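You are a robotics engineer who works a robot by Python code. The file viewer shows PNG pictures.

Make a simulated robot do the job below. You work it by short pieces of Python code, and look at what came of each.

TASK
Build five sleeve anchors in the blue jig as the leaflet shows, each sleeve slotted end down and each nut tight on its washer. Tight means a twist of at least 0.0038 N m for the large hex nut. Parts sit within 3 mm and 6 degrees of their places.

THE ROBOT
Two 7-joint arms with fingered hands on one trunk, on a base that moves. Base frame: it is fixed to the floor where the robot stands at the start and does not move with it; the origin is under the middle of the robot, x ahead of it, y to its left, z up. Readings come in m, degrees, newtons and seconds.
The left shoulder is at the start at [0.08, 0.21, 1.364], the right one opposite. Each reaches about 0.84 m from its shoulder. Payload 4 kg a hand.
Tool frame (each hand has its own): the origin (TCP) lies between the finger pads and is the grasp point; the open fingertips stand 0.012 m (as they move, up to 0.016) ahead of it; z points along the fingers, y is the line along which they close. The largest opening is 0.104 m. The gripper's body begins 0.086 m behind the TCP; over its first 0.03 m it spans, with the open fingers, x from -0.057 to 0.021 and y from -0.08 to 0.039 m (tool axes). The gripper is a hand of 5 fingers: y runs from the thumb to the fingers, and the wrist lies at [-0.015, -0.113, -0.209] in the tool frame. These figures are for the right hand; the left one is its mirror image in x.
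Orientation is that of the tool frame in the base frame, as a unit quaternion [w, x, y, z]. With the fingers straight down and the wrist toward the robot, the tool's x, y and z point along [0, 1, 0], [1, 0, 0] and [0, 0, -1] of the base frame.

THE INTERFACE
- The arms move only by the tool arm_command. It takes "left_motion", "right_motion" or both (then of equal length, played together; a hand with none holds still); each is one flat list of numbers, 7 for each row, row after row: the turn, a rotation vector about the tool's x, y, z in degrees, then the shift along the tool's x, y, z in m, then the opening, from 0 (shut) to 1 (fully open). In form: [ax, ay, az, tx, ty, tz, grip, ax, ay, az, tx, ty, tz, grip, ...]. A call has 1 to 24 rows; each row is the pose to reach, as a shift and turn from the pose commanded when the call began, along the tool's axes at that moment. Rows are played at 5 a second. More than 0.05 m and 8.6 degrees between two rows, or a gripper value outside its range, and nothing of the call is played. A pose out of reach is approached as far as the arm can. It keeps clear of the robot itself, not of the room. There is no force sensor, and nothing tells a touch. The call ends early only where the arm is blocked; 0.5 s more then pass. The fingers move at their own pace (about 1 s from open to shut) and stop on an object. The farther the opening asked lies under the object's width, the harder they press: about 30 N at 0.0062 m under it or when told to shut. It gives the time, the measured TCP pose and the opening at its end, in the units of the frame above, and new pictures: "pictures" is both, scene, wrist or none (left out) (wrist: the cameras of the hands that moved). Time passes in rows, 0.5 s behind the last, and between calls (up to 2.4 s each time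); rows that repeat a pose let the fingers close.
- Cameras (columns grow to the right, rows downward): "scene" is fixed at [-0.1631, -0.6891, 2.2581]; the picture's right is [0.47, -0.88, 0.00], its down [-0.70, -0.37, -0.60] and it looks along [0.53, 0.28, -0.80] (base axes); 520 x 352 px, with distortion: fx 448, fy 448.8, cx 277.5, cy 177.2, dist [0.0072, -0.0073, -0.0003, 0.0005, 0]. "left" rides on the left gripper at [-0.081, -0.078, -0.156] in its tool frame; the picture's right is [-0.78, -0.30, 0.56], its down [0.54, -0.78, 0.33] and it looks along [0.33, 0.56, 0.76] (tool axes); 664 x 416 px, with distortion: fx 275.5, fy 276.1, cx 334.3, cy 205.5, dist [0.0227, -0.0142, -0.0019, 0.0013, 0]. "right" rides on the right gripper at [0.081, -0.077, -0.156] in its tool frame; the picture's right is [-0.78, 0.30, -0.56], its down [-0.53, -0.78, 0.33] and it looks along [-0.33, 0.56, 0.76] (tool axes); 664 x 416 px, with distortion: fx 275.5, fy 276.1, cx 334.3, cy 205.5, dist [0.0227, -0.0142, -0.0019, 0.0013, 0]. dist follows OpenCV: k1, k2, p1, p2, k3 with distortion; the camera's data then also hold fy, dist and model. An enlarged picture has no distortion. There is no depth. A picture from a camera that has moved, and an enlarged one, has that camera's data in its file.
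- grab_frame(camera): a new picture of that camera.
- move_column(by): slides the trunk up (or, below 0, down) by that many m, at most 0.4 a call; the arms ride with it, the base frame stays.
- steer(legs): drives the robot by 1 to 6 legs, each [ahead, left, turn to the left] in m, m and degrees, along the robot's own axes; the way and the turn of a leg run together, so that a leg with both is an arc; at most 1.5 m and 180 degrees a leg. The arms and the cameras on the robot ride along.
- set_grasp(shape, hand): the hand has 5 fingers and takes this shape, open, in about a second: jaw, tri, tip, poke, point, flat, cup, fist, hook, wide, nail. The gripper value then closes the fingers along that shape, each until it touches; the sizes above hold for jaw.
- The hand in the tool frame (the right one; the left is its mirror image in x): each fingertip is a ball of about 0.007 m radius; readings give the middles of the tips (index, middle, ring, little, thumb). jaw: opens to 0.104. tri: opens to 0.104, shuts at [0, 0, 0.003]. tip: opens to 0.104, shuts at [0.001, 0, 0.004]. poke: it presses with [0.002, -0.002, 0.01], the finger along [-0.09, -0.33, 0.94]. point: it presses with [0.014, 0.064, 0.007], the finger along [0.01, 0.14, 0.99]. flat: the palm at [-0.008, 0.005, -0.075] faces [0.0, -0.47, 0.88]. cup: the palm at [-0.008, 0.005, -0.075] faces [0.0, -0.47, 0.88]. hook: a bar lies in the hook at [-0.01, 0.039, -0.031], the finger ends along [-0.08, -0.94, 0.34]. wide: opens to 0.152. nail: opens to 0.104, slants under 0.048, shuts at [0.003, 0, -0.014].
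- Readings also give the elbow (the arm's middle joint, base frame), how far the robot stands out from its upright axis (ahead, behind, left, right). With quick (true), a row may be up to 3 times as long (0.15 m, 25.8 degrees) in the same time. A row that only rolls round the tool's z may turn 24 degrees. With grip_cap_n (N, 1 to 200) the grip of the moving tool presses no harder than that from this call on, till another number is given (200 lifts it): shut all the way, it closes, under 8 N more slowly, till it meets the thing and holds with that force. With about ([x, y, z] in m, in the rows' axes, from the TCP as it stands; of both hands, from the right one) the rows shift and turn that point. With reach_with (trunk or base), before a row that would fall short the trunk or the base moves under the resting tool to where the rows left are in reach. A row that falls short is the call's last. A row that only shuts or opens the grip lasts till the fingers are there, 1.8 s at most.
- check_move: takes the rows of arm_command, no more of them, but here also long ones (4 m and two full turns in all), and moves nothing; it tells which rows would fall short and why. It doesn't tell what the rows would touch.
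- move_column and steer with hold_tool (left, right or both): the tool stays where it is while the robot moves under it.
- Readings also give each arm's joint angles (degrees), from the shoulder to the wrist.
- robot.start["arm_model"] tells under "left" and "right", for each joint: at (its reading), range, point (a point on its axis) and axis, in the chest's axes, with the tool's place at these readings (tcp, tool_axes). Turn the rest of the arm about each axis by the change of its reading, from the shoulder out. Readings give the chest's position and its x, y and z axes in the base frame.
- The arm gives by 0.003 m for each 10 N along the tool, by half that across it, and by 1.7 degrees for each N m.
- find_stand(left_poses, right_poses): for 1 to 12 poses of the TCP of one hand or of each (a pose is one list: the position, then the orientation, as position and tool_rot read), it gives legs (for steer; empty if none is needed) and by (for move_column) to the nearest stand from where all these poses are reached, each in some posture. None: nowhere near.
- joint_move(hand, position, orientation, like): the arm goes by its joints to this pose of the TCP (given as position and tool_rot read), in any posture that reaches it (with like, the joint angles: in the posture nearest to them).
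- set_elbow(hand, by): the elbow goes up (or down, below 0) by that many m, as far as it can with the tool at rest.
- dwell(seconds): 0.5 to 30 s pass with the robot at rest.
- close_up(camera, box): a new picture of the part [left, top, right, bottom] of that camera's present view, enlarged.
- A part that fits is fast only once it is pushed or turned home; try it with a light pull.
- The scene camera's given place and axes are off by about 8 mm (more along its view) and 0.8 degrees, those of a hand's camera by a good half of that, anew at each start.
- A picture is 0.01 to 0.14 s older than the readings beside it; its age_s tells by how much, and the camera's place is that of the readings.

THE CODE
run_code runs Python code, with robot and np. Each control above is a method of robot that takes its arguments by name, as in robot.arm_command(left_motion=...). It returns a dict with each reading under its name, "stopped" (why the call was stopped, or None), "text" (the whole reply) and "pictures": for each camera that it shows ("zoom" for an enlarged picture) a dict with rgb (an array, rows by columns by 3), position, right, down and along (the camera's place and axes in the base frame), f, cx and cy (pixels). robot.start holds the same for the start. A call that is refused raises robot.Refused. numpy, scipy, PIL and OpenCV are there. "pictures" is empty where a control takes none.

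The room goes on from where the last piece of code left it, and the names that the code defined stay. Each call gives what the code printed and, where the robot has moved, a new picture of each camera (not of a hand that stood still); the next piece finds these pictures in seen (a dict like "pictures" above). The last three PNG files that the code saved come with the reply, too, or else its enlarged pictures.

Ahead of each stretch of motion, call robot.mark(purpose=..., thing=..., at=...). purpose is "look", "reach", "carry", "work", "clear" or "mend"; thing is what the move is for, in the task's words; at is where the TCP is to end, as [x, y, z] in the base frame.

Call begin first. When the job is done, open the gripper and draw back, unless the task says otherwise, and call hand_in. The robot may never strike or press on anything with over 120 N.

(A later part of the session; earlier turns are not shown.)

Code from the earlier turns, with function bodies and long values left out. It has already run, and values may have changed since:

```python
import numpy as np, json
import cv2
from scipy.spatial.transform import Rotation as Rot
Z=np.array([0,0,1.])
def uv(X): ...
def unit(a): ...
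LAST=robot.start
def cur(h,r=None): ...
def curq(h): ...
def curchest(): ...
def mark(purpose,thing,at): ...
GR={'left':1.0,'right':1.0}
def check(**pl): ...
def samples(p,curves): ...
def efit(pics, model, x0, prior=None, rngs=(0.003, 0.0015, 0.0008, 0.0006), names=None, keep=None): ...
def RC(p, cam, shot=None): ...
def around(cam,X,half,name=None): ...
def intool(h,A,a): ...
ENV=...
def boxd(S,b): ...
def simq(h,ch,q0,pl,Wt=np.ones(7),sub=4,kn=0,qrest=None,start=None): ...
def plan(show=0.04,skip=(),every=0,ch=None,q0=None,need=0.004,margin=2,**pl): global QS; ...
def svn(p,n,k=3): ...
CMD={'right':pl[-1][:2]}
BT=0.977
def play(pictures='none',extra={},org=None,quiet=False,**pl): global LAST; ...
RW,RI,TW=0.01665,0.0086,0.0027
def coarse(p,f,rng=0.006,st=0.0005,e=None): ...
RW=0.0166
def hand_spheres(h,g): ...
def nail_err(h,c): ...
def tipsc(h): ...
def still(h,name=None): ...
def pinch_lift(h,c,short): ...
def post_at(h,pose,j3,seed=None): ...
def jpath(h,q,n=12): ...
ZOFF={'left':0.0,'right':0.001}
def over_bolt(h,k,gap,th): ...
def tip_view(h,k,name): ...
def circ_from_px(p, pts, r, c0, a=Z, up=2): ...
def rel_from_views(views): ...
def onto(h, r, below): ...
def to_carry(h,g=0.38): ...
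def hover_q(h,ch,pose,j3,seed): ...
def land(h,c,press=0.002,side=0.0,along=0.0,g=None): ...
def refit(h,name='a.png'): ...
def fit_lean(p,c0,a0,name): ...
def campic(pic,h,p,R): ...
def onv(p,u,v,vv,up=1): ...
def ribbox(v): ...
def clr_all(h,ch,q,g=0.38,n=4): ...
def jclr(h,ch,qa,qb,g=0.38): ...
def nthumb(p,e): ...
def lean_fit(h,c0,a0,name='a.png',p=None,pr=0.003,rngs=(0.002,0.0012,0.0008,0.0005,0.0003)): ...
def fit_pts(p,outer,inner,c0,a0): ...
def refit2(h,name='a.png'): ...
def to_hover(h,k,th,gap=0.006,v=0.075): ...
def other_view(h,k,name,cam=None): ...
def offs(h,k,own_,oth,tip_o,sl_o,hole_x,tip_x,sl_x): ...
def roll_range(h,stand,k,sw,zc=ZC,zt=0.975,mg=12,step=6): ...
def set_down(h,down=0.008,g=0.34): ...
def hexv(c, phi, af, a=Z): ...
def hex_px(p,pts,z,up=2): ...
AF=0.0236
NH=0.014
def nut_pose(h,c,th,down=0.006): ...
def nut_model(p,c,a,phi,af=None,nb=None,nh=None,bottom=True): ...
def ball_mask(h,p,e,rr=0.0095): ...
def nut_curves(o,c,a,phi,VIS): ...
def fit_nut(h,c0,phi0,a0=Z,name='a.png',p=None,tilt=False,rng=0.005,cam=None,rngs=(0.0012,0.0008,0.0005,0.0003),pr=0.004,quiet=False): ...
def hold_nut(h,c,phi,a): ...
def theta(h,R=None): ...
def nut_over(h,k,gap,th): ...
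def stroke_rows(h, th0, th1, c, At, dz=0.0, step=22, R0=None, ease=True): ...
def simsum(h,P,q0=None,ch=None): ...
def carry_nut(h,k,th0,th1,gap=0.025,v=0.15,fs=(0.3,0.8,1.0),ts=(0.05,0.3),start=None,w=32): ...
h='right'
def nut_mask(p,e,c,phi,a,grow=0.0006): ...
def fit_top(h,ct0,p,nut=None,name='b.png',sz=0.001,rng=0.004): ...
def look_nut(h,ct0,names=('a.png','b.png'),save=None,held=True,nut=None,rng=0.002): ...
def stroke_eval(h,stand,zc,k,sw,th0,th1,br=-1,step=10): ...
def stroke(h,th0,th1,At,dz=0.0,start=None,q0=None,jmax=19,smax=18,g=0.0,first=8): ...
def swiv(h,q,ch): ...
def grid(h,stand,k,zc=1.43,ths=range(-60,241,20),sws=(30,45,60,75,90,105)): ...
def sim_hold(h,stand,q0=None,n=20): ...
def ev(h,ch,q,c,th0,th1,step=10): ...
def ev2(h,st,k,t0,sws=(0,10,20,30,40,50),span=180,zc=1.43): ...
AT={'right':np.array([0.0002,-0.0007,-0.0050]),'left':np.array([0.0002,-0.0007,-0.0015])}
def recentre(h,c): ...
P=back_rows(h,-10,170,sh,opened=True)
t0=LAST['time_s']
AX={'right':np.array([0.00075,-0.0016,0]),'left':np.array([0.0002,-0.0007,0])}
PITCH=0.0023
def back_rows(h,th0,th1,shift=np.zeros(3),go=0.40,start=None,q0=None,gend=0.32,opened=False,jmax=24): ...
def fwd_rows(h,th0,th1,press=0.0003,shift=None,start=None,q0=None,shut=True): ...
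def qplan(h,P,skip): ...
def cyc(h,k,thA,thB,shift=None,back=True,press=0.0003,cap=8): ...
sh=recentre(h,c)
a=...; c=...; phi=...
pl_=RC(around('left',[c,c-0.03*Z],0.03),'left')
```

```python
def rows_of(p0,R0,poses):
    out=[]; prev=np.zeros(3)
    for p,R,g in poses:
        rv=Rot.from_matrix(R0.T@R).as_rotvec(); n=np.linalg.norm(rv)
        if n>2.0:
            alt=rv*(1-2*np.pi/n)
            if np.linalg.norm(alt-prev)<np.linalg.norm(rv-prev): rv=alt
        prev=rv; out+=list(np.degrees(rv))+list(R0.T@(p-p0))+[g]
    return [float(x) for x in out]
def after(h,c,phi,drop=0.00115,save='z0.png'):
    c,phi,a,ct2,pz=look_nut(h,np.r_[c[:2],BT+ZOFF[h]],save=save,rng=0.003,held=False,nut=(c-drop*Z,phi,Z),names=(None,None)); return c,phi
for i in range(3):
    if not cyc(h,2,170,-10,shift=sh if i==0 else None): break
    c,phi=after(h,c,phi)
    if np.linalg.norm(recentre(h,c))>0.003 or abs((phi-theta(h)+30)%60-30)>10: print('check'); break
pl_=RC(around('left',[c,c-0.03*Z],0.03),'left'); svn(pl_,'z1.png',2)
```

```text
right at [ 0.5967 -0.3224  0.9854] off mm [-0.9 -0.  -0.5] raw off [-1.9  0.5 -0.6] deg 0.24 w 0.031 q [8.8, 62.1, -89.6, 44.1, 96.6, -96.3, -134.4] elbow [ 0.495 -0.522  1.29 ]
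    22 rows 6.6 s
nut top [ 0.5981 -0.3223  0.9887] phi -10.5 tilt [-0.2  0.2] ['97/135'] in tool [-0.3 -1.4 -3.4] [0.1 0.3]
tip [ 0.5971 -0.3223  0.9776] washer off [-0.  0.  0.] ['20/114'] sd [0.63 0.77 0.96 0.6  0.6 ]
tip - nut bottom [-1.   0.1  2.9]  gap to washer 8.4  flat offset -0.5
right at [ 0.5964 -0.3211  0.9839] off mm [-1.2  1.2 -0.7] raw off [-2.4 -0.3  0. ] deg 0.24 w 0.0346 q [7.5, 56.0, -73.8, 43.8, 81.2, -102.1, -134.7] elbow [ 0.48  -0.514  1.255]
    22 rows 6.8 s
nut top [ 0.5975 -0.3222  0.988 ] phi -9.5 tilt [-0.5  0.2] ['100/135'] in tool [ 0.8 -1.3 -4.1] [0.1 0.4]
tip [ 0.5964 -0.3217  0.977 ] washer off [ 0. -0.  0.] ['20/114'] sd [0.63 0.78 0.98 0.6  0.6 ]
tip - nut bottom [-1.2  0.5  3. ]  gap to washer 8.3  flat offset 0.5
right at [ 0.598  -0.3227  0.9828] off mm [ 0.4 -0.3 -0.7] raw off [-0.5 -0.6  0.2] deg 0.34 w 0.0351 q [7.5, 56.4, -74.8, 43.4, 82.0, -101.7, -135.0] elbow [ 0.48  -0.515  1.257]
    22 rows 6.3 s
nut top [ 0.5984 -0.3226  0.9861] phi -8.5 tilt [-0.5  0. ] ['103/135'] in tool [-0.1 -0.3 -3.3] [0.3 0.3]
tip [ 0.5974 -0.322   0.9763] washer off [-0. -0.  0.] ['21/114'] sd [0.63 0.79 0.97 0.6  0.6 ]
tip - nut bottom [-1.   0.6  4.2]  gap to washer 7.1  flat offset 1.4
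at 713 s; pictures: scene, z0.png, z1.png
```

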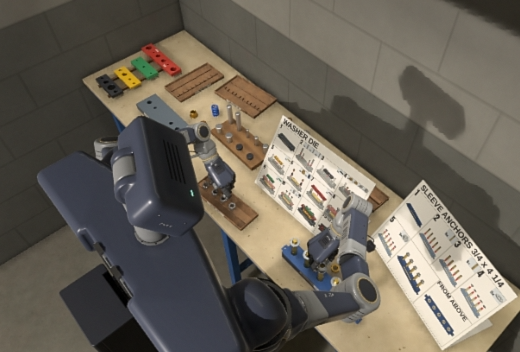

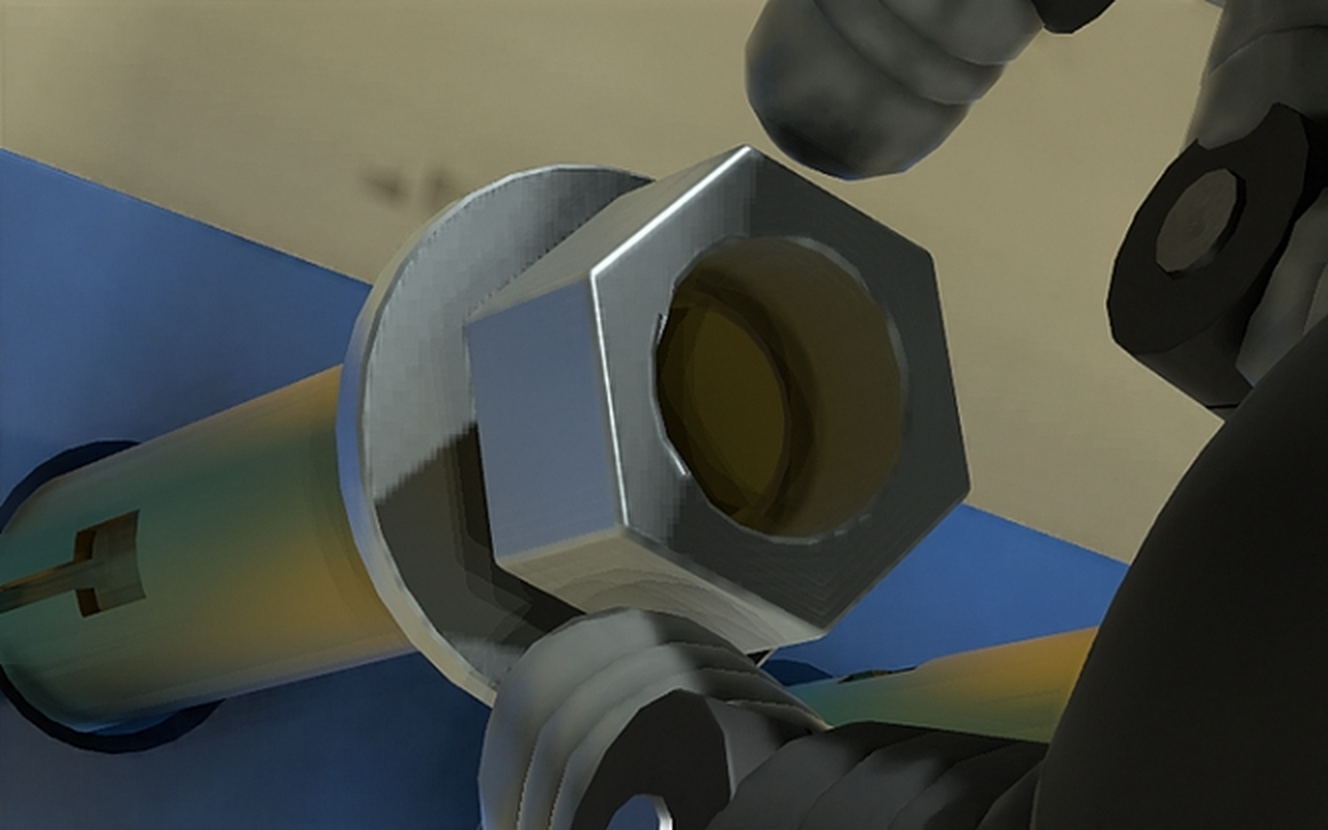

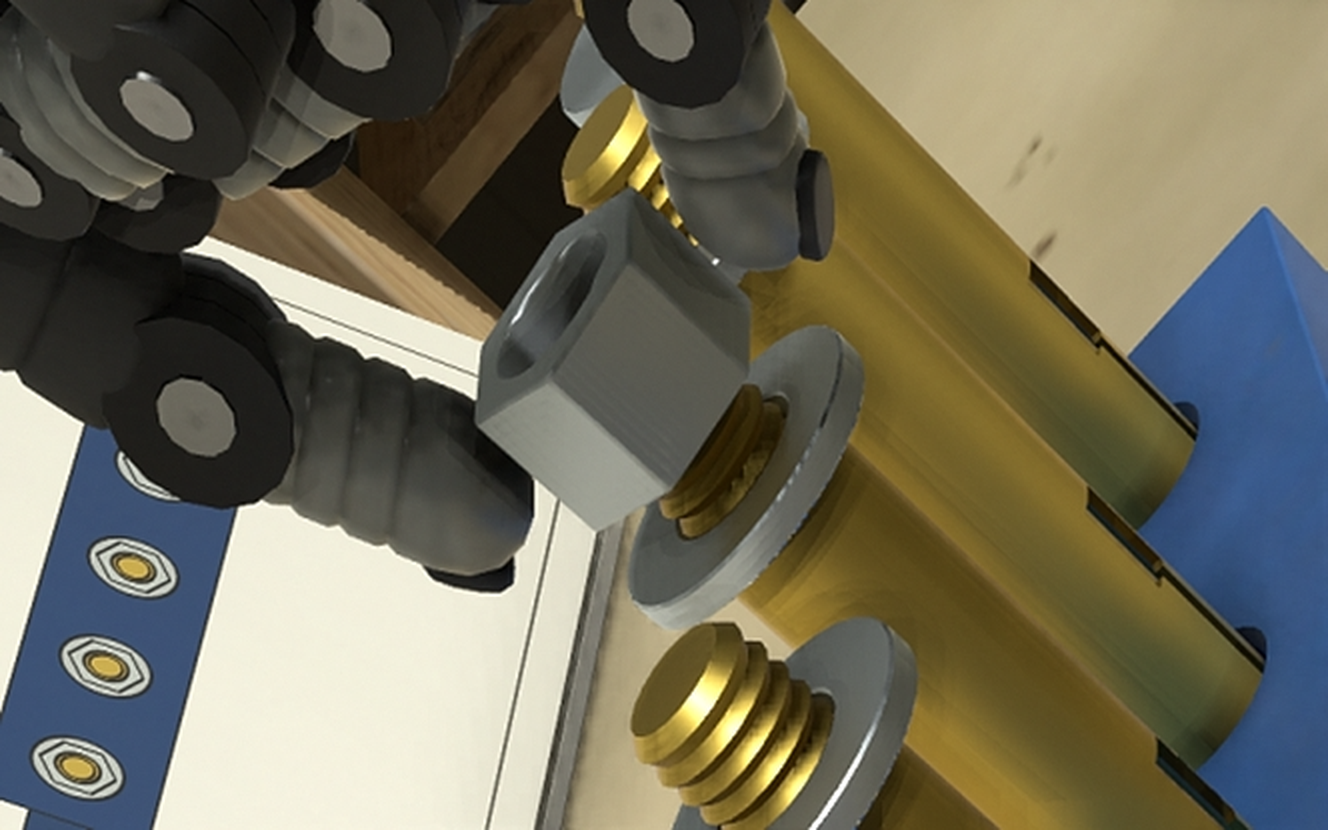

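```python
def fit_gap(cam,h,c0,phi0,gap0,name='g.png',p=None,rng=0.004):
    p=p or RC(around(cam,[c0,c0-0.03*Z],0.022),cam); o=np.array(p['position'])
    c0=c0+coarse(p,nut_model(p,c0,Z,phi0,bottom=True),rng,0.0004,(p['right'],p['down']))
    V0=hexv(c0,phi0,AF,Z); M0=(V0+np.roll(V0,-1,0))/2; VIS=[unit(M-c0)@unit(o-M)>0.03 for M in M0]
    d=unit(np.r_[(o-c0)[:2],0]); a0=np.arctan2(d[1],d[0])
    def arcw(c,r,t0,t1,n):
        t=a0+np.radians(np.linspace(t0,t1,n)); return c+r*np.c_[np.cos(t),np.sin(t),0*t]
    def wash(c,gap): 
        cw=c-(NH+gap)*Z; return [arcw(cw,RW-0.0001,-115,115,40),arcw(cw-(TW-0.0002)*Z,RW,-85,85,28)]
    best=max(np.arange(-0.0005,0.0125,0.0004),key=lambda g: -abs(g-gap0)*0+edge_score(p,wash(c0,g))*np.exp(-0.5*((g-gap0)/0.002)**2))
    def m(x,p,k):
        c=c0+x[:3]; return nut_curves(o,c,Z,phi0+np.degrees(x[3]*50),VIS)+wash(c+np.r_[x[5:7],0],best+x[4])
    sg=np.array([0.003,0.003,0.003,0.004,0.003,0.0003,0.0003])
    x,info,sd=efit([p],m,np.zeros(7),prior=lambda x:x/sg,rngs=(0.001,0.0007,0.0005,0.0003),names=[name])
    print('gap',round((best+x[4])*1000,2),'nut top',uv(c0+x[:3]).round(4),'phi',round(phi0+np.degrees(x[3]*50),1),info); return best+x[4]
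def edge_score(p,curves):
    q,n=samples(p,curves); g=cv2.GaussianBlur(p['rgb'].astype(np.float32),(0,0),1.0)
    f=lambda pts: cv2.remap(g,pts[:,0].astype(np.float32)[None],pts[:,1].astype(np.float32)[None],cv2.INTER_LINEAR)[0]
    return np.minimum(np.abs(f(q+1.5*n)-f(q-1.5*n)).sum(1),60).mean()
gap=fit_gap('left',h,c,phi,0.007)
```

```text
gap 6.86 nut top [ 0.5987 -0.3276  0.9832] phi -8.7 ['133/203']
at 713 s; pictures: g.png
```

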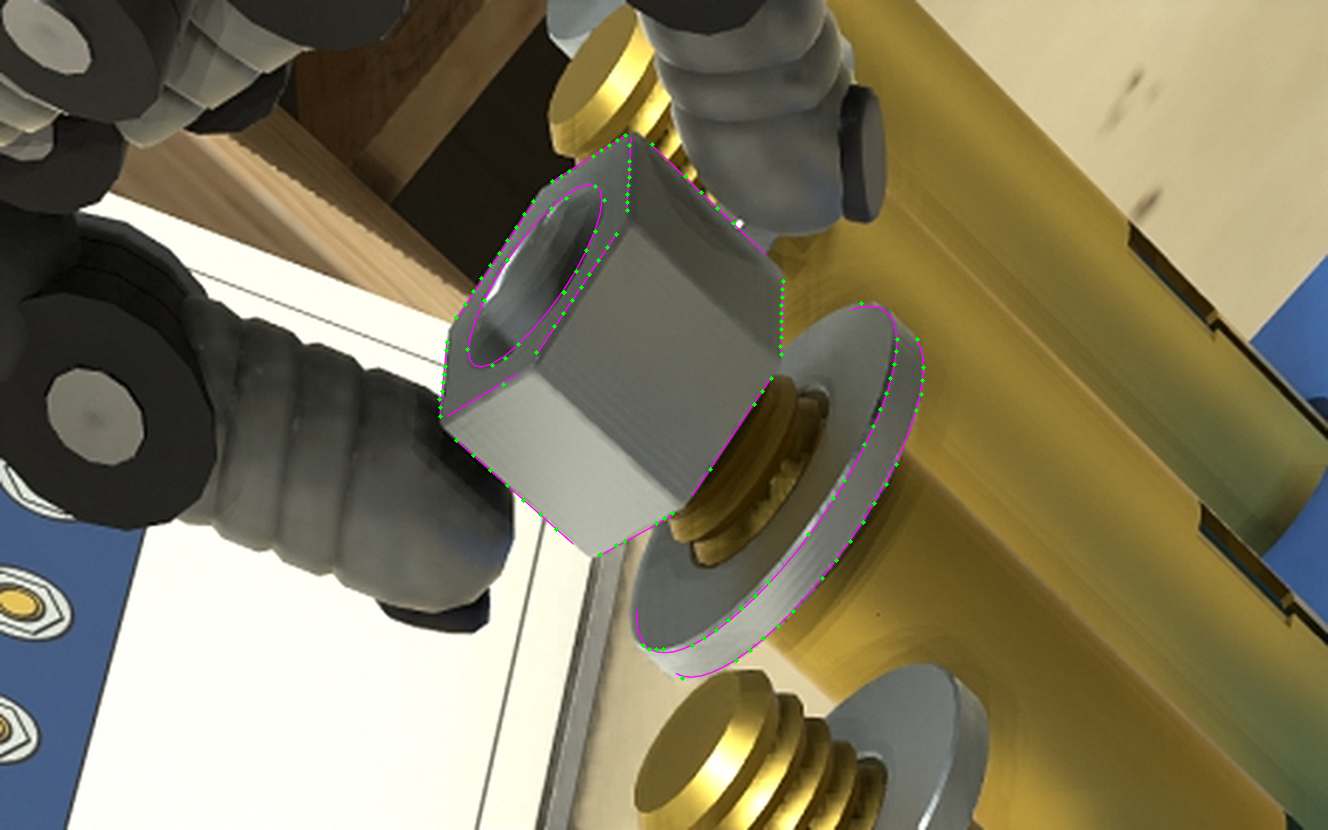

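```python
def fwd_rows(h,th0,th1,press=0.0008,shift=None,start=None,q0=None,shut=True):
    p,R=(start or CMD[h])[:2]; pre=[]
    if shift is not None: p=p+shift; pre=[(p,R,GR[h])]
    if shut: pre+=[(p,R,0.0)]
    S=stroke(h,th0,th1,AX[h],dz=-PITCH*(th0-th1)/360,start=(p,R),q0=q0,jmax=22,smax=20,first=12)
    return pre+[(s[0]-press*Z,s[1],s[2]) for s in S]
def quiet(f,*a,**k):
    import io,contextlib
    with contextlib.redirect_stdout(io.StringIO()): return f(*a,**k)
for i in range(3):
    if not cyc(h,2,170,-10,press=0.0008): break
    c,phi=quiet(after,h,c,phi); print('   nut in tool',(intool(h,c,Z)[0]*1000).round(1),'flat',round((phi-theta(h)+30)%60-30,1))
    gap=fit_gap('left',h,c,phi,gap-0.0011)
    if np.linalg.norm(recentre(h,c))>0.003 or abs((phi-theta(h)+30)%60-30)>10: print('check'); break
```

```text
right at [ 0.5973 -0.3221  0.9808] off mm [-0.3  0.3 -1.6] raw off [-0.4  1.2  1.3] deg 0.25 w 0.0314 q [8.0, 57.8, -78.9, 43.5, 86.1, -100.1, -134.8] elbow [ 0.486 -0.515  1.267]
    23 rows 6.8 s
   nut in tool [ 0.8 -0.5 -3.1] flat 1.7
gap 5.69 nut top [ 0.5987 -0.3279  0.9822] phi -8.2 ['146/203']
right at [ 0.5962 -0.3221  0.9801] off mm [-1.3  0.2 -1.1] raw off [-1.8 -1.2 -0.2] deg 0.4 w 0.0336 q [8.0, 57.6, -78.8, 43.5, 85.5, -100.0, -134.8] elbow [ 0.485 -0.514  1.265]
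    21 rows 6.5 s
   nut in tool [-0.3 -0.7 -3.7] flat 1.9
gap 4.1 nut top [ 0.5991 -0.3273  0.9811] phi -8.1 ['132/203']
right at [ 0.5967 -0.3216  0.9776] off mm [-0.8  0.8 -2.5] raw off [-1.   0.5  0.1] deg 0.21 w 0.0357 q [7.9, 58.6, -81.8, 42.8, 88.6, -98.7, -135.2] elbow [ 0.488 -0.515  1.271]
    21 rows 6.4 s
   nut in tool [ 0.3 -1.1 -3.7] flat 2.0
gap 3.44 nut top [ 0.5992 -0.3283  0.9797] phi -8.5 ['137/203']
at 733 s; pictures: scene, right, z0.png, g.png
```

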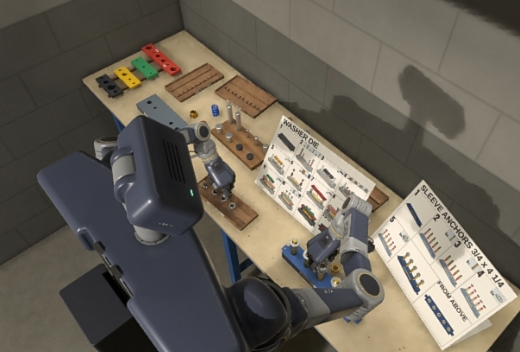

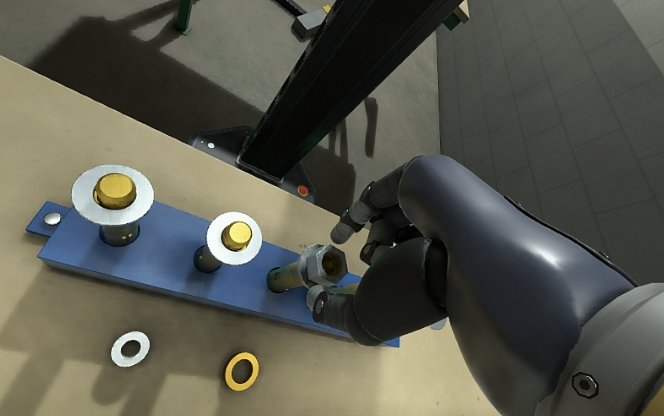

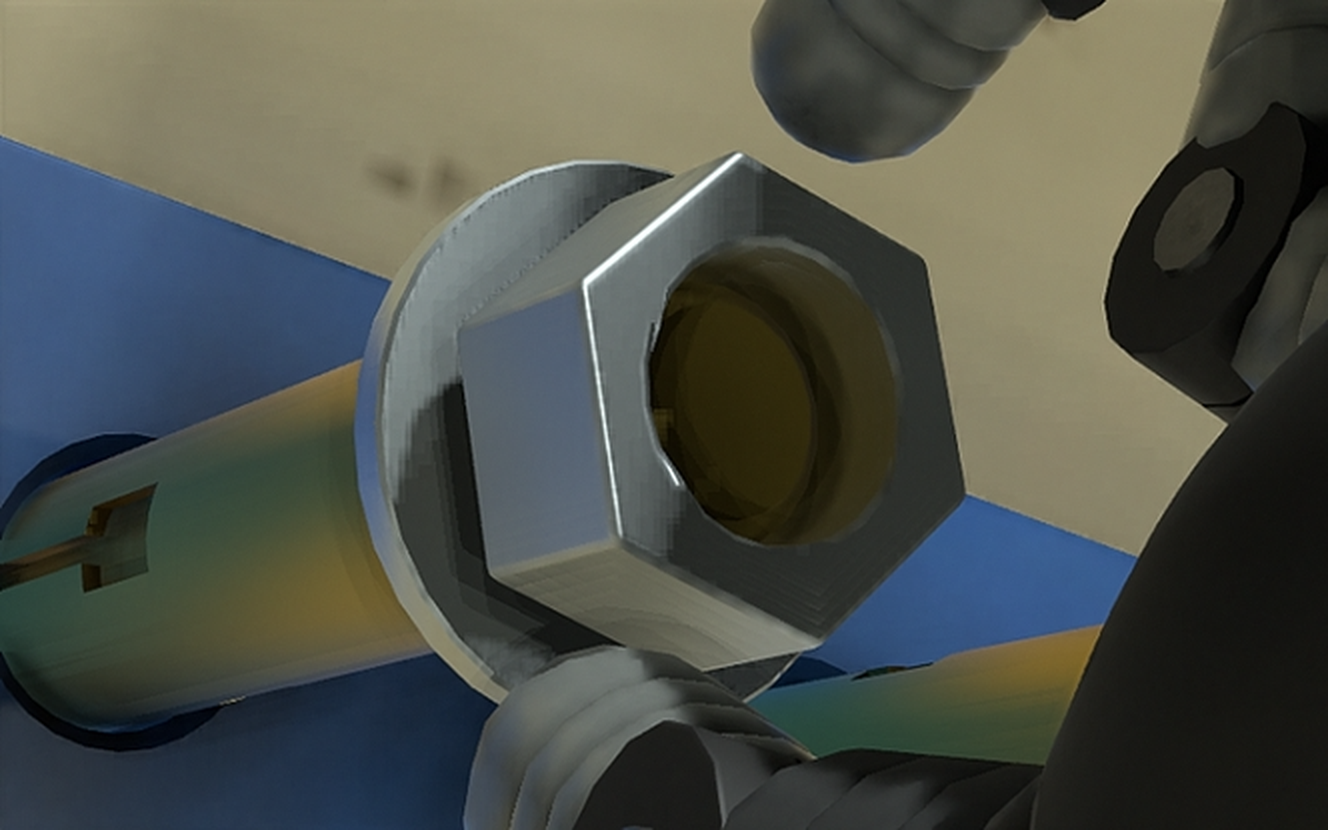

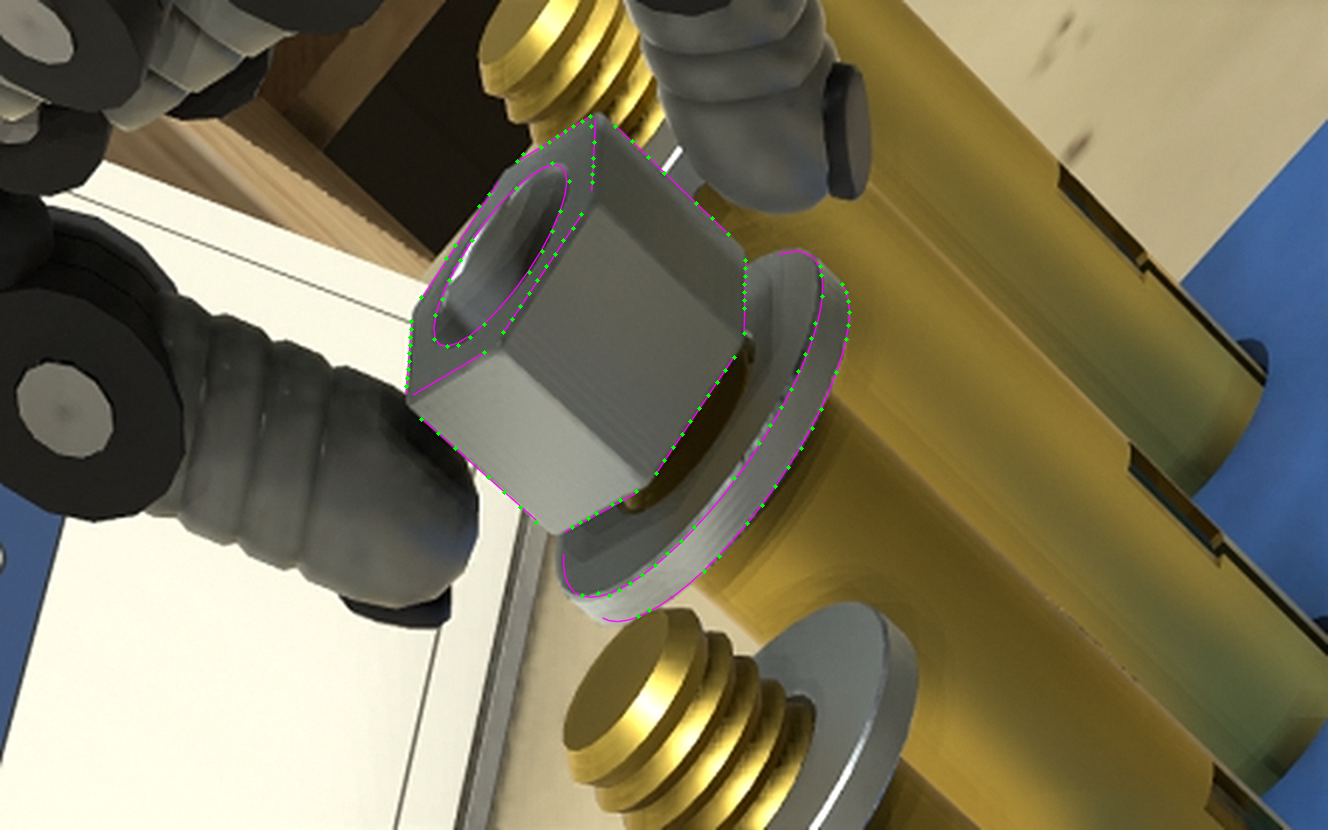

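```python
for i in range(3):
    if not cyc(h,2,170,-10,press=0.0008 if i<2 else 0.0012): break
    c,phi=quiet(after,h,c,phi,save=f'z{i}.png'); print('   nut in tool',(intool(h,c,Z)[0]*1000).round(1),'flat',round((phi-theta(h)+30)%60-30,1))
    gap=fit_gap('left',h,c,phi,max(gap-0.0011,0))
    if np.linalg.norm(recentre(h,c))>0.003 or abs((phi-theta(h)+30)%60-30)>10: print('check'); break
```

```text
right at [ 0.5983 -0.3228  0.9792] off mm [ 0.8 -0.5  0.3] raw off [-2.5  0.3  0.9] deg 0.33 w 0.0333 q [7.9, 58.3, -81.0, 42.9, 87.7, -99.1, -135.1] elbow [ 0.488 -0.518  1.265]
    21 rows 6.4 s
   nut in tool [-0.4 -0.6 -2.8] flat 1.0
gap -0.6 nut top [ 0.5988 -0.3277  0.9788] phi -9.3 ['144/203']
right 26 rows; end q [   7.   57.  -78.   41.   85. -100. -137.] miss 0.0 limit margin 2.0 (j1 row 17) max step 60.0
clearance: [('right hand w1', 3, 17), ('right hand b1', 5, 17), ('right hand b3', 12, 19), ('right hand w3', 15, 21), ('right hand b4', 36, 19), ('right hand w4', 38, 19)]
26 rows: every row is in reach
NOT OK
at 739 s; pictures: scene, z0.png, g.png
```

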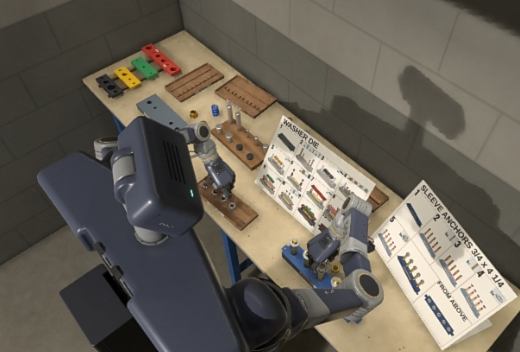

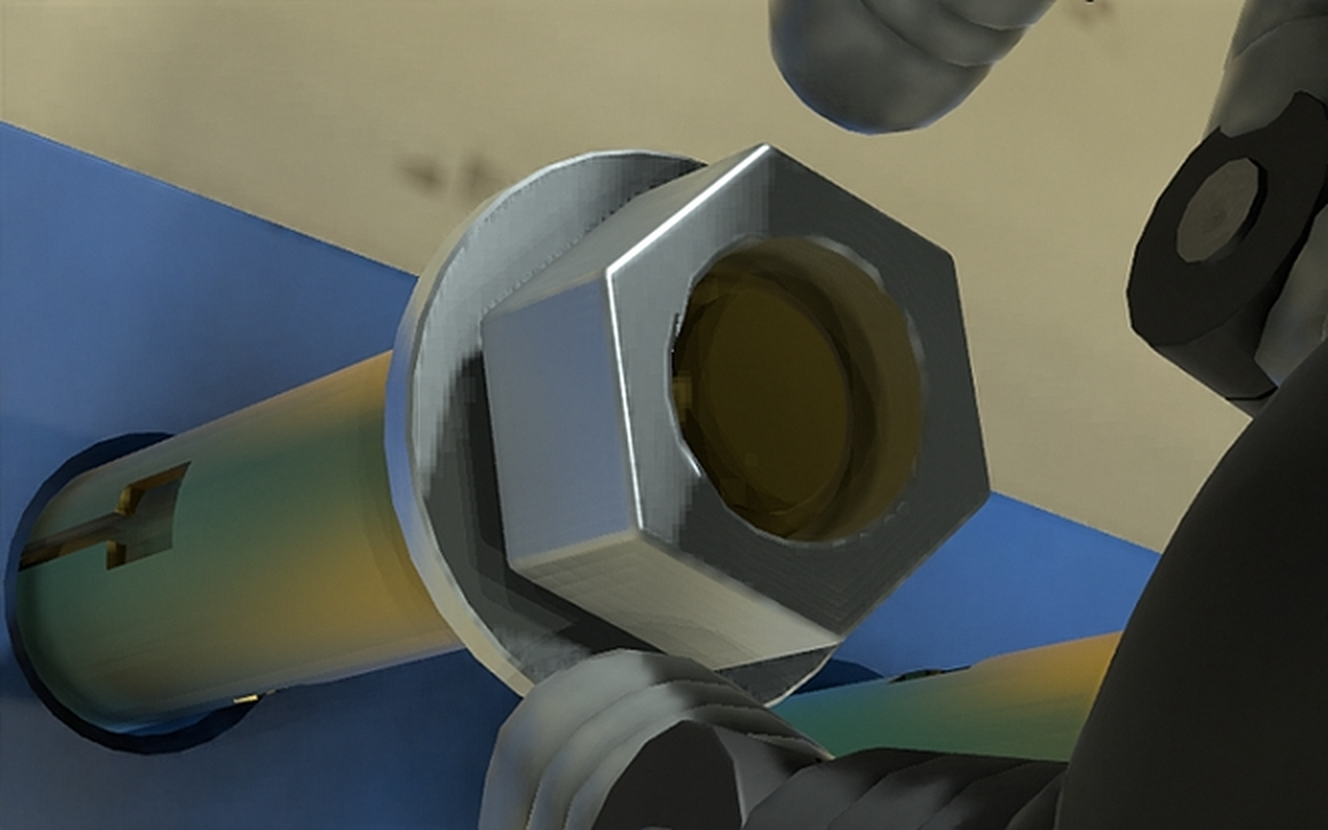

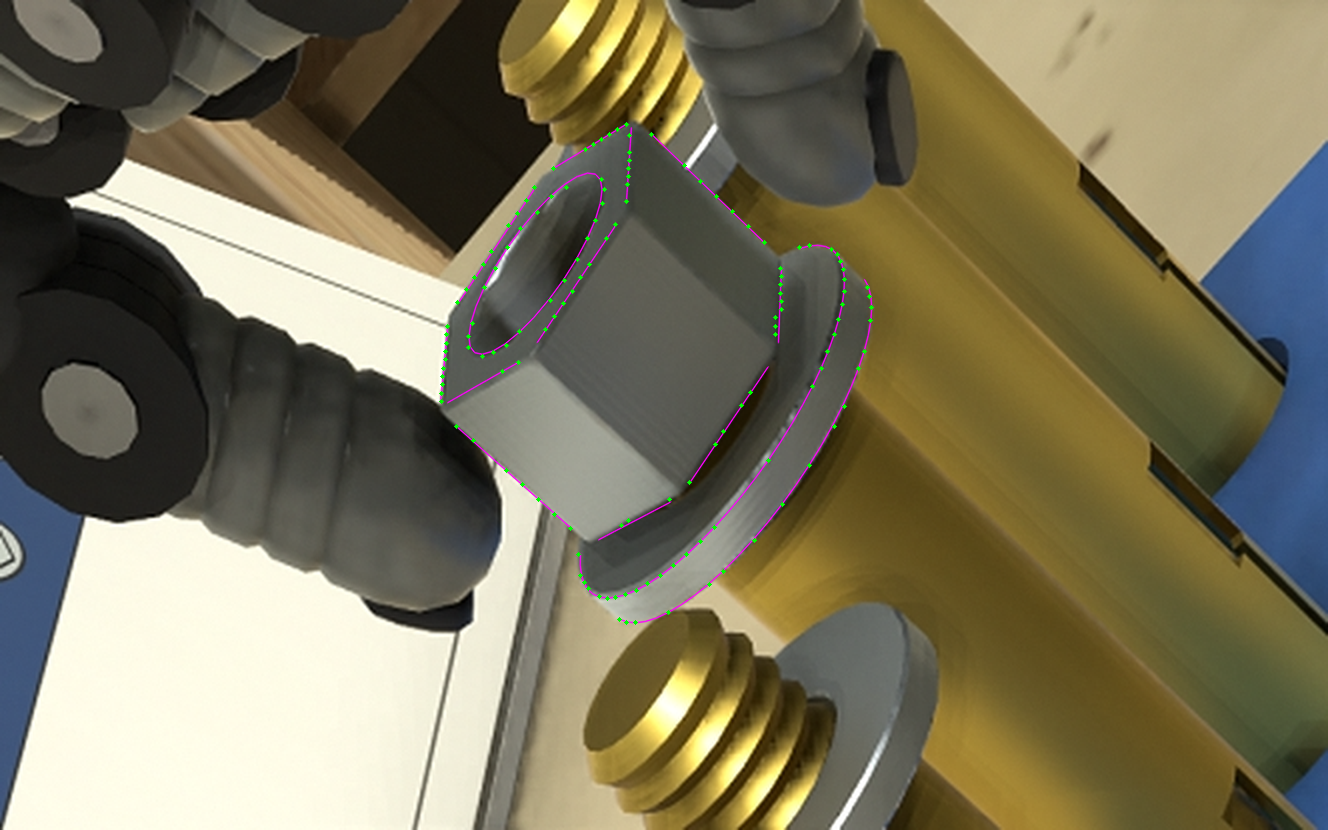

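```python
def fit_gap(cam,h,c0,phi0,gap0,name='g.png',p=None,rng=0.004):
    p=p or RC(around(cam,[c0,c0-0.03*Z],0.022),cam); o=np.array(p['position'])
    c0=c0+coarse(p,nut_model(p,c0,Z,phi0,bottom=True),rng,0.0004,(p['right'],p['down']))
    V0=hexv(c0,phi0,AF,Z); M0=(V0+np.roll(V0,-1,0))/2; VIS=[unit(M-c0)@unit(o-M)>0.03 for M in M0]
    d=unit(np.r_[(o-c0)[:2],0]); a0=np.arctan2(d[1],d[0]); e=np.cross(Z,d)
    def arcw(c,r,t0,t1,n):
        t=a0+np.radians(np.linspace(t0,t1,n)); return c+r*np.c_[np.cos(t),np.sin(t),0*t]
    def wash(c,gap): 
        cw=c-(NH+gap)*Z; return [arcw(cw,RW-0.0001,-105,105,40),arcw(cw-(TW-0.0002)*Z,RW,-85,85,28)]
    best=max(np.arange(-0.0005,0.0125,0.0003),key=lambda g: edge_score(p,wash(c0,g))*np.exp(-0.5*((g-gap0)/0.002)**2))
    def m(x,p,k):
        c=c0+x[:3]; return nut_curves(o,c,Z,phi0+np.degrees(x[3]*50),VIS)+wash(c+x[5]*e,best+x[4])
    sg=np.array([0.003,0.003,0.003,0.004,0.003,0.0005])
    x,info,sd=efit([p],m,np.zeros(6),prior=lambda x:x/sg,rngs=(0.001,0.0007,0.0005,0.0003),names=[name])
    print('gap',round((best+x[4])*1000,2),'nut top',uv(c0+x[:3]).round(4),'phi',round(phi0+np.degrees(x[3]*50),1),info); return best+x[4]
gap=fit_gap('left',h,c,phi,0.0023)
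FW=np.array([10,26,45,64,83,102,121,140,158,171,180])/180; BK=np.array([14,34,55,77,99,121,143,164,180])/180
def roll(h,start,dth,fr,dz=0.0,g=0.0):
    p,R0=start[:2]; c=p+R0@AX[h]; out=[]
    for t in fr:
        R=Rot.from_rotvec(np.radians(t*dth)*Z).as_matrix()@R0; out.append((c+t*dz*Z-R@AX[h],R,g))
    return out
def hand_clear(h,P,skip):
    w={}
    for p,R,g in P:
        S=hand_spheres(h,g).copy(); S[:,:3]=p+S[:,:3]@R.T
        for en,b in ENV.items():
            if en not in skip: w[en]=min(w.get(en,9),boxd(S,b).min())
    en=min(w,key=w.get); return w[en],en
def cyc(h,k,span=180,shift=None,back=True,press=0.0008,cap=8,shut=True,drop=None,after_shift=np.zeros(3),go=0.40):
    p,R=CMD[h]; P=[]; drop=PITCH*span/360 if drop is None else drop
    if shift is not None: p=p+shift; P+=[(p,R,GR[h])]
    if shut: P+=[(p,R,0.0)]
    P+=roll(h,(p-press*Z,R),-span,FW,dz=-drop)
    if back:
        p,R,_=P[-1]; B=roll(h,(p+press*Z+after_shift,R),span,BK,g=go); B[-1]=(*B[-1][:2],0.32); P+=[(p,R,go)]+B
    d,en=hand_clear(h,P,(f'b{k}',f'w{k}',f'n{k}'))
    if d<0.006 or not quiet(check,**{h:P}): print('NOT OK',d,en); check(**{h:P}); return False
    t0=LAST['time_s']; r=play(**{h:P},org=CMD,extra=dict(grip_cap_n=cap)); print('   ',len(P),'rows',round(LAST['time_s']-t0,1),'s; clear',round(d*1000),en); return not r.get('stopped')
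PITCH=0.00228
for i in range(2):
    if not cyc(h,2,press=0.0008 if i<1 else 0.0012): break
    c,phi=quiet(after,h,c,phi,save=f'z{i}.png'); print('   nut in tool',(intool(h,c,Z)[0]*1000).round(1),'flat',round((phi-theta(h)+30)%60-30,1))
    gap=fit_gap('left',h,c,phi,max(gap-0.0011,0))
    if np.linalg.norm(recentre(h,c))>0.003 or abs((phi-theta(h)+30)%60-30)>10: print('check'); break
```

```text
gap 2.32 nut top [ 0.5987 -0.3277  0.9788] phi -9.3 ['138/203']
right at [ 0.5958 -0.3227  0.9761] off mm [-1.8 -0.4 -1.7] raw off [-1.5  0.2 -0.6] deg 0.11 w 0.0326 q [8.0, 58.7, -82.3, 42.9, 89.1, -98.4, -135.3] elbow [ 0.489 -0.519  1.27 ]
    22 rows 6.8 s; clear 10 b1
   nut in tool [-0.5 -0.8 -3.1] flat 0.7
gap -0.16 nut top [ 0.5925 -0.3225  0.9799] phi -4.6 ['52/203']
right at [ 0.5973 -0.322   0.9762] off mm [-0.2  0.4 -0.4] raw off [-0.   0.7  0.4] deg 0.26 w 0.0348 q [7.7, 58.5, -81.6, 42.5, 88.4, -98.6, -135.3] elbow [ 0.483 -0.516  1.269]
    22 rows 6.8 s; clear 9 b1
   nut in tool [ 0.8 -0.8 -3.6] flat 4.9
gap 0.38 nut top [ 0.5984 -0.3306  0.978 ] phi -6.0 ['118/203']
at 753 s; pictures: scene, z0.png, z1.png, g.png
```

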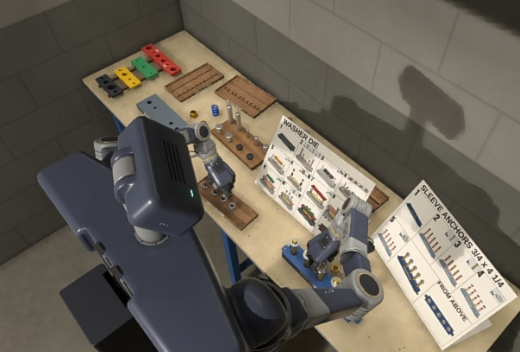

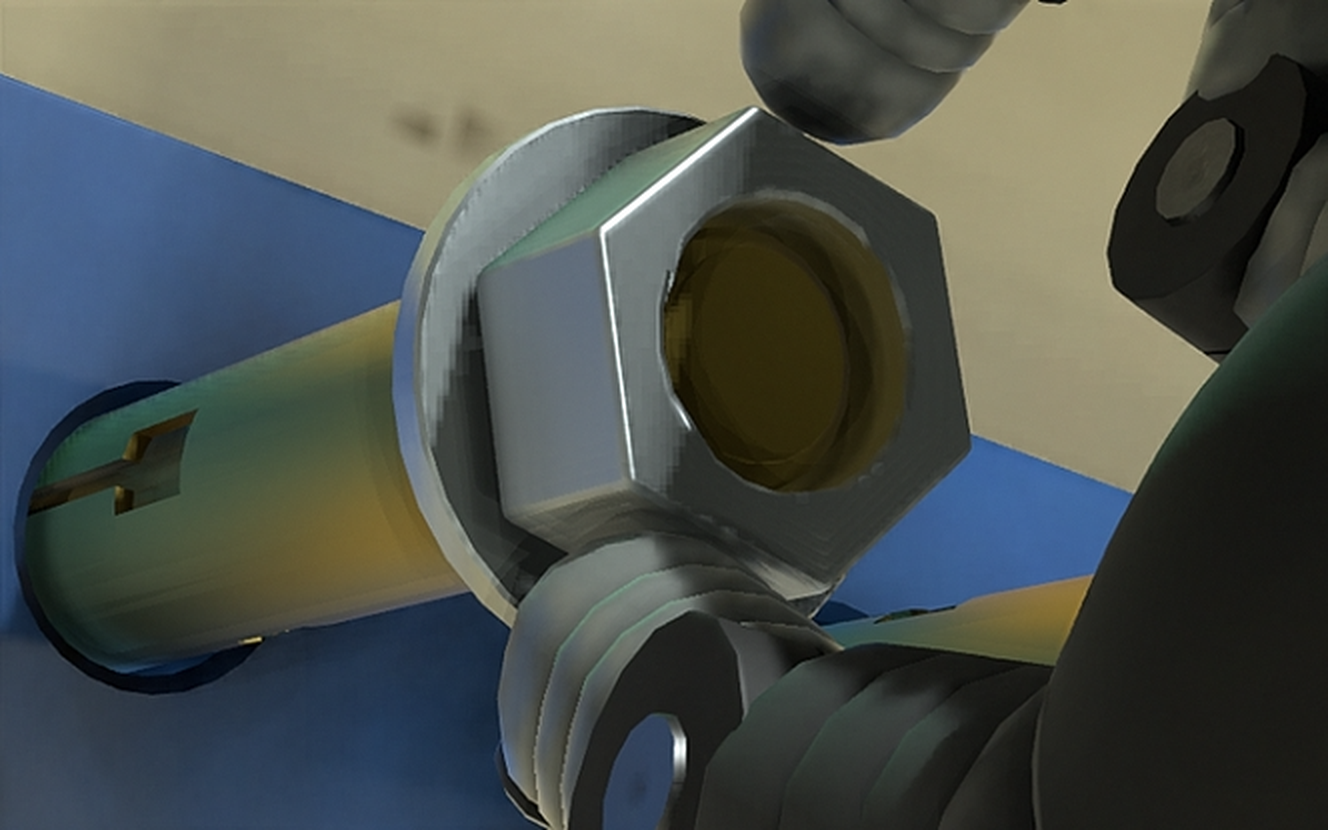

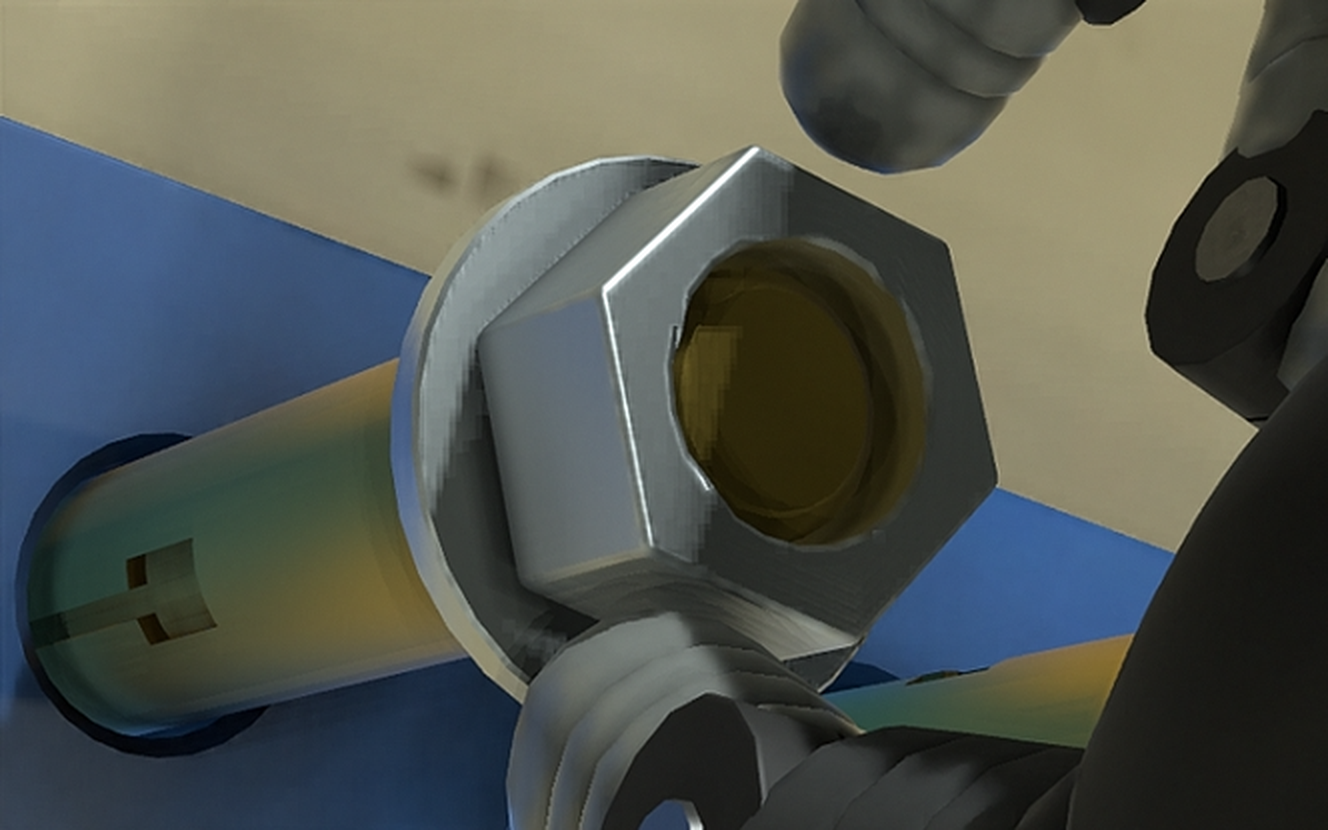

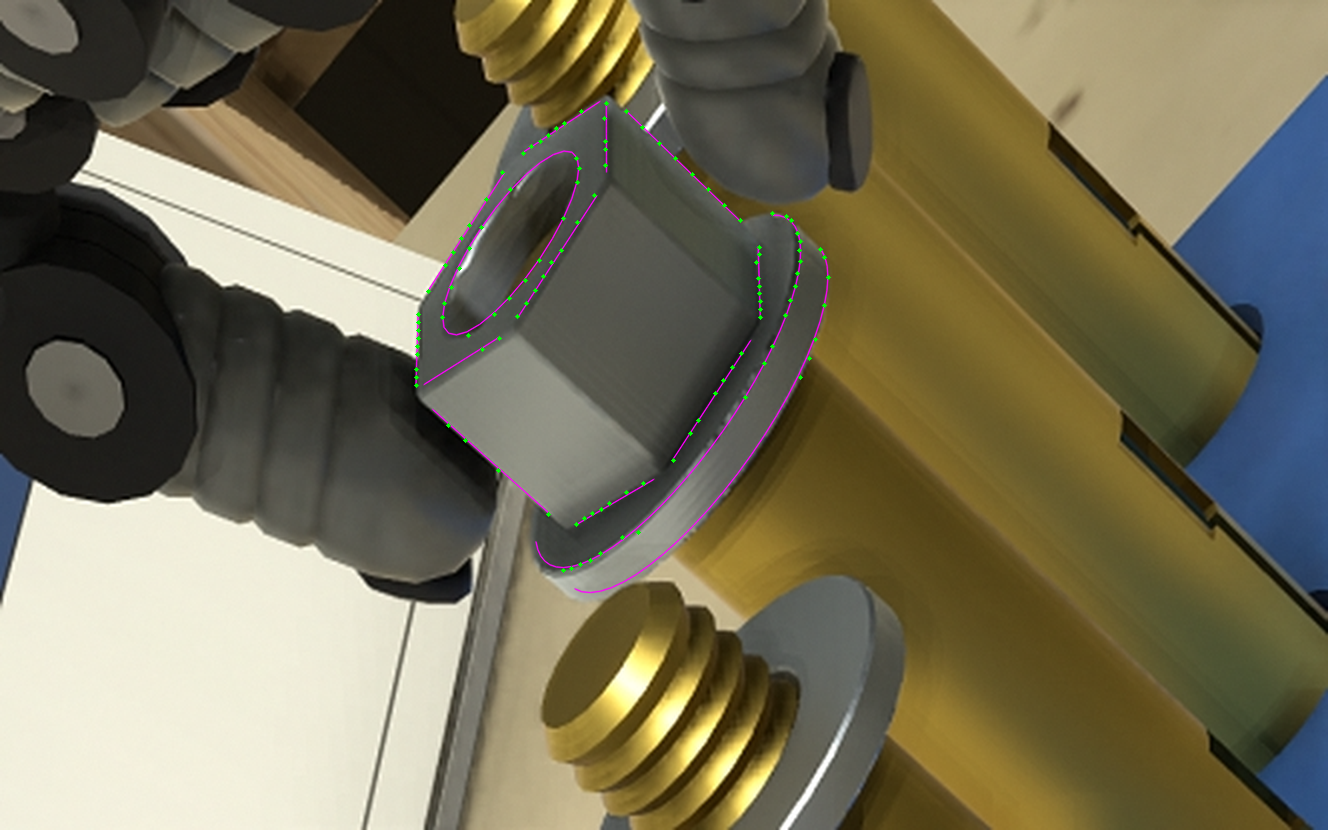

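```python
def tighten(h,k,span=70,press=0.002,cap=10,pre=0.0):
    p,R=CMD[h]; P=[]
    if pre: P=roll(h,(p,R),pre,[1.0],g=GR[h]); p,R,_=P[-1]
    P+=[(p,R,0.0)]; n=int(np.ceil(span/14))+1; w=np.ones(n); w[0]=w[-1]=0.5
    P+=roll(h,(p-press*Z,R),-span,np.cumsum(w)/w.sum())
    d,en=hand_clear(h,P,(f'b{k}',f'w{k}',f'n{k}'))
    if d<0.006 or not quiet(check,**{h:P}): print('NOT OK',d,en); return False
    r=play(**{h:P},org=CMD,extra=dict(grip_cap_n=cap)); return True
def sleeve_view(h,c,name):
    p=RC(around(h,[c,c-0.085*Z],0.02),h); svn(p,name,2); return p
sleeve_view(h,c,'z0.png')
mark('work','hex nut',CMD[h][0]-0.002*Z)
tighten(h,2,pre=3)
sleeve_view(h,c,'z1.png'); pl_=RC(around('left',[c,c-0.03*Z],0.022),'left'); svn(pl_,'z2.png',2)
c,phi=after(h,c,theta(h)+3,drop=0,save=None)
```

```text
right at [ 0.5982 -0.3209  0.9753] off mm [-1.2  0.8  0.7] raw off [-1.1  1.4  1.3] deg 0.37 w 0.0205 q [36.9, 43.3, -79.0, 70.5, 79.1, -73.0, -78.7] elbow [ 0.386 -0.599  1.211]
nut top [ 0.5982 -0.3207  0.9796] phi 106.0 tilt [0.8 0.2] ['78/135'] in tool [-0.1  0.1 -4.2] [-0.7 -0.1]
tip [ 0.5969 -0.3234  0.9806] washer off [-0.  0.  0.] ['20/114'] sd [0.73 0.72 0.98 0.6  0.6 ]
tip - nut bottom [-1.1 -2.6 15. ]  gap to washer -3.7  flat offset 3.3
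at 756 s; pictures: scene, right, z0.png, z1.png, z2.png
```

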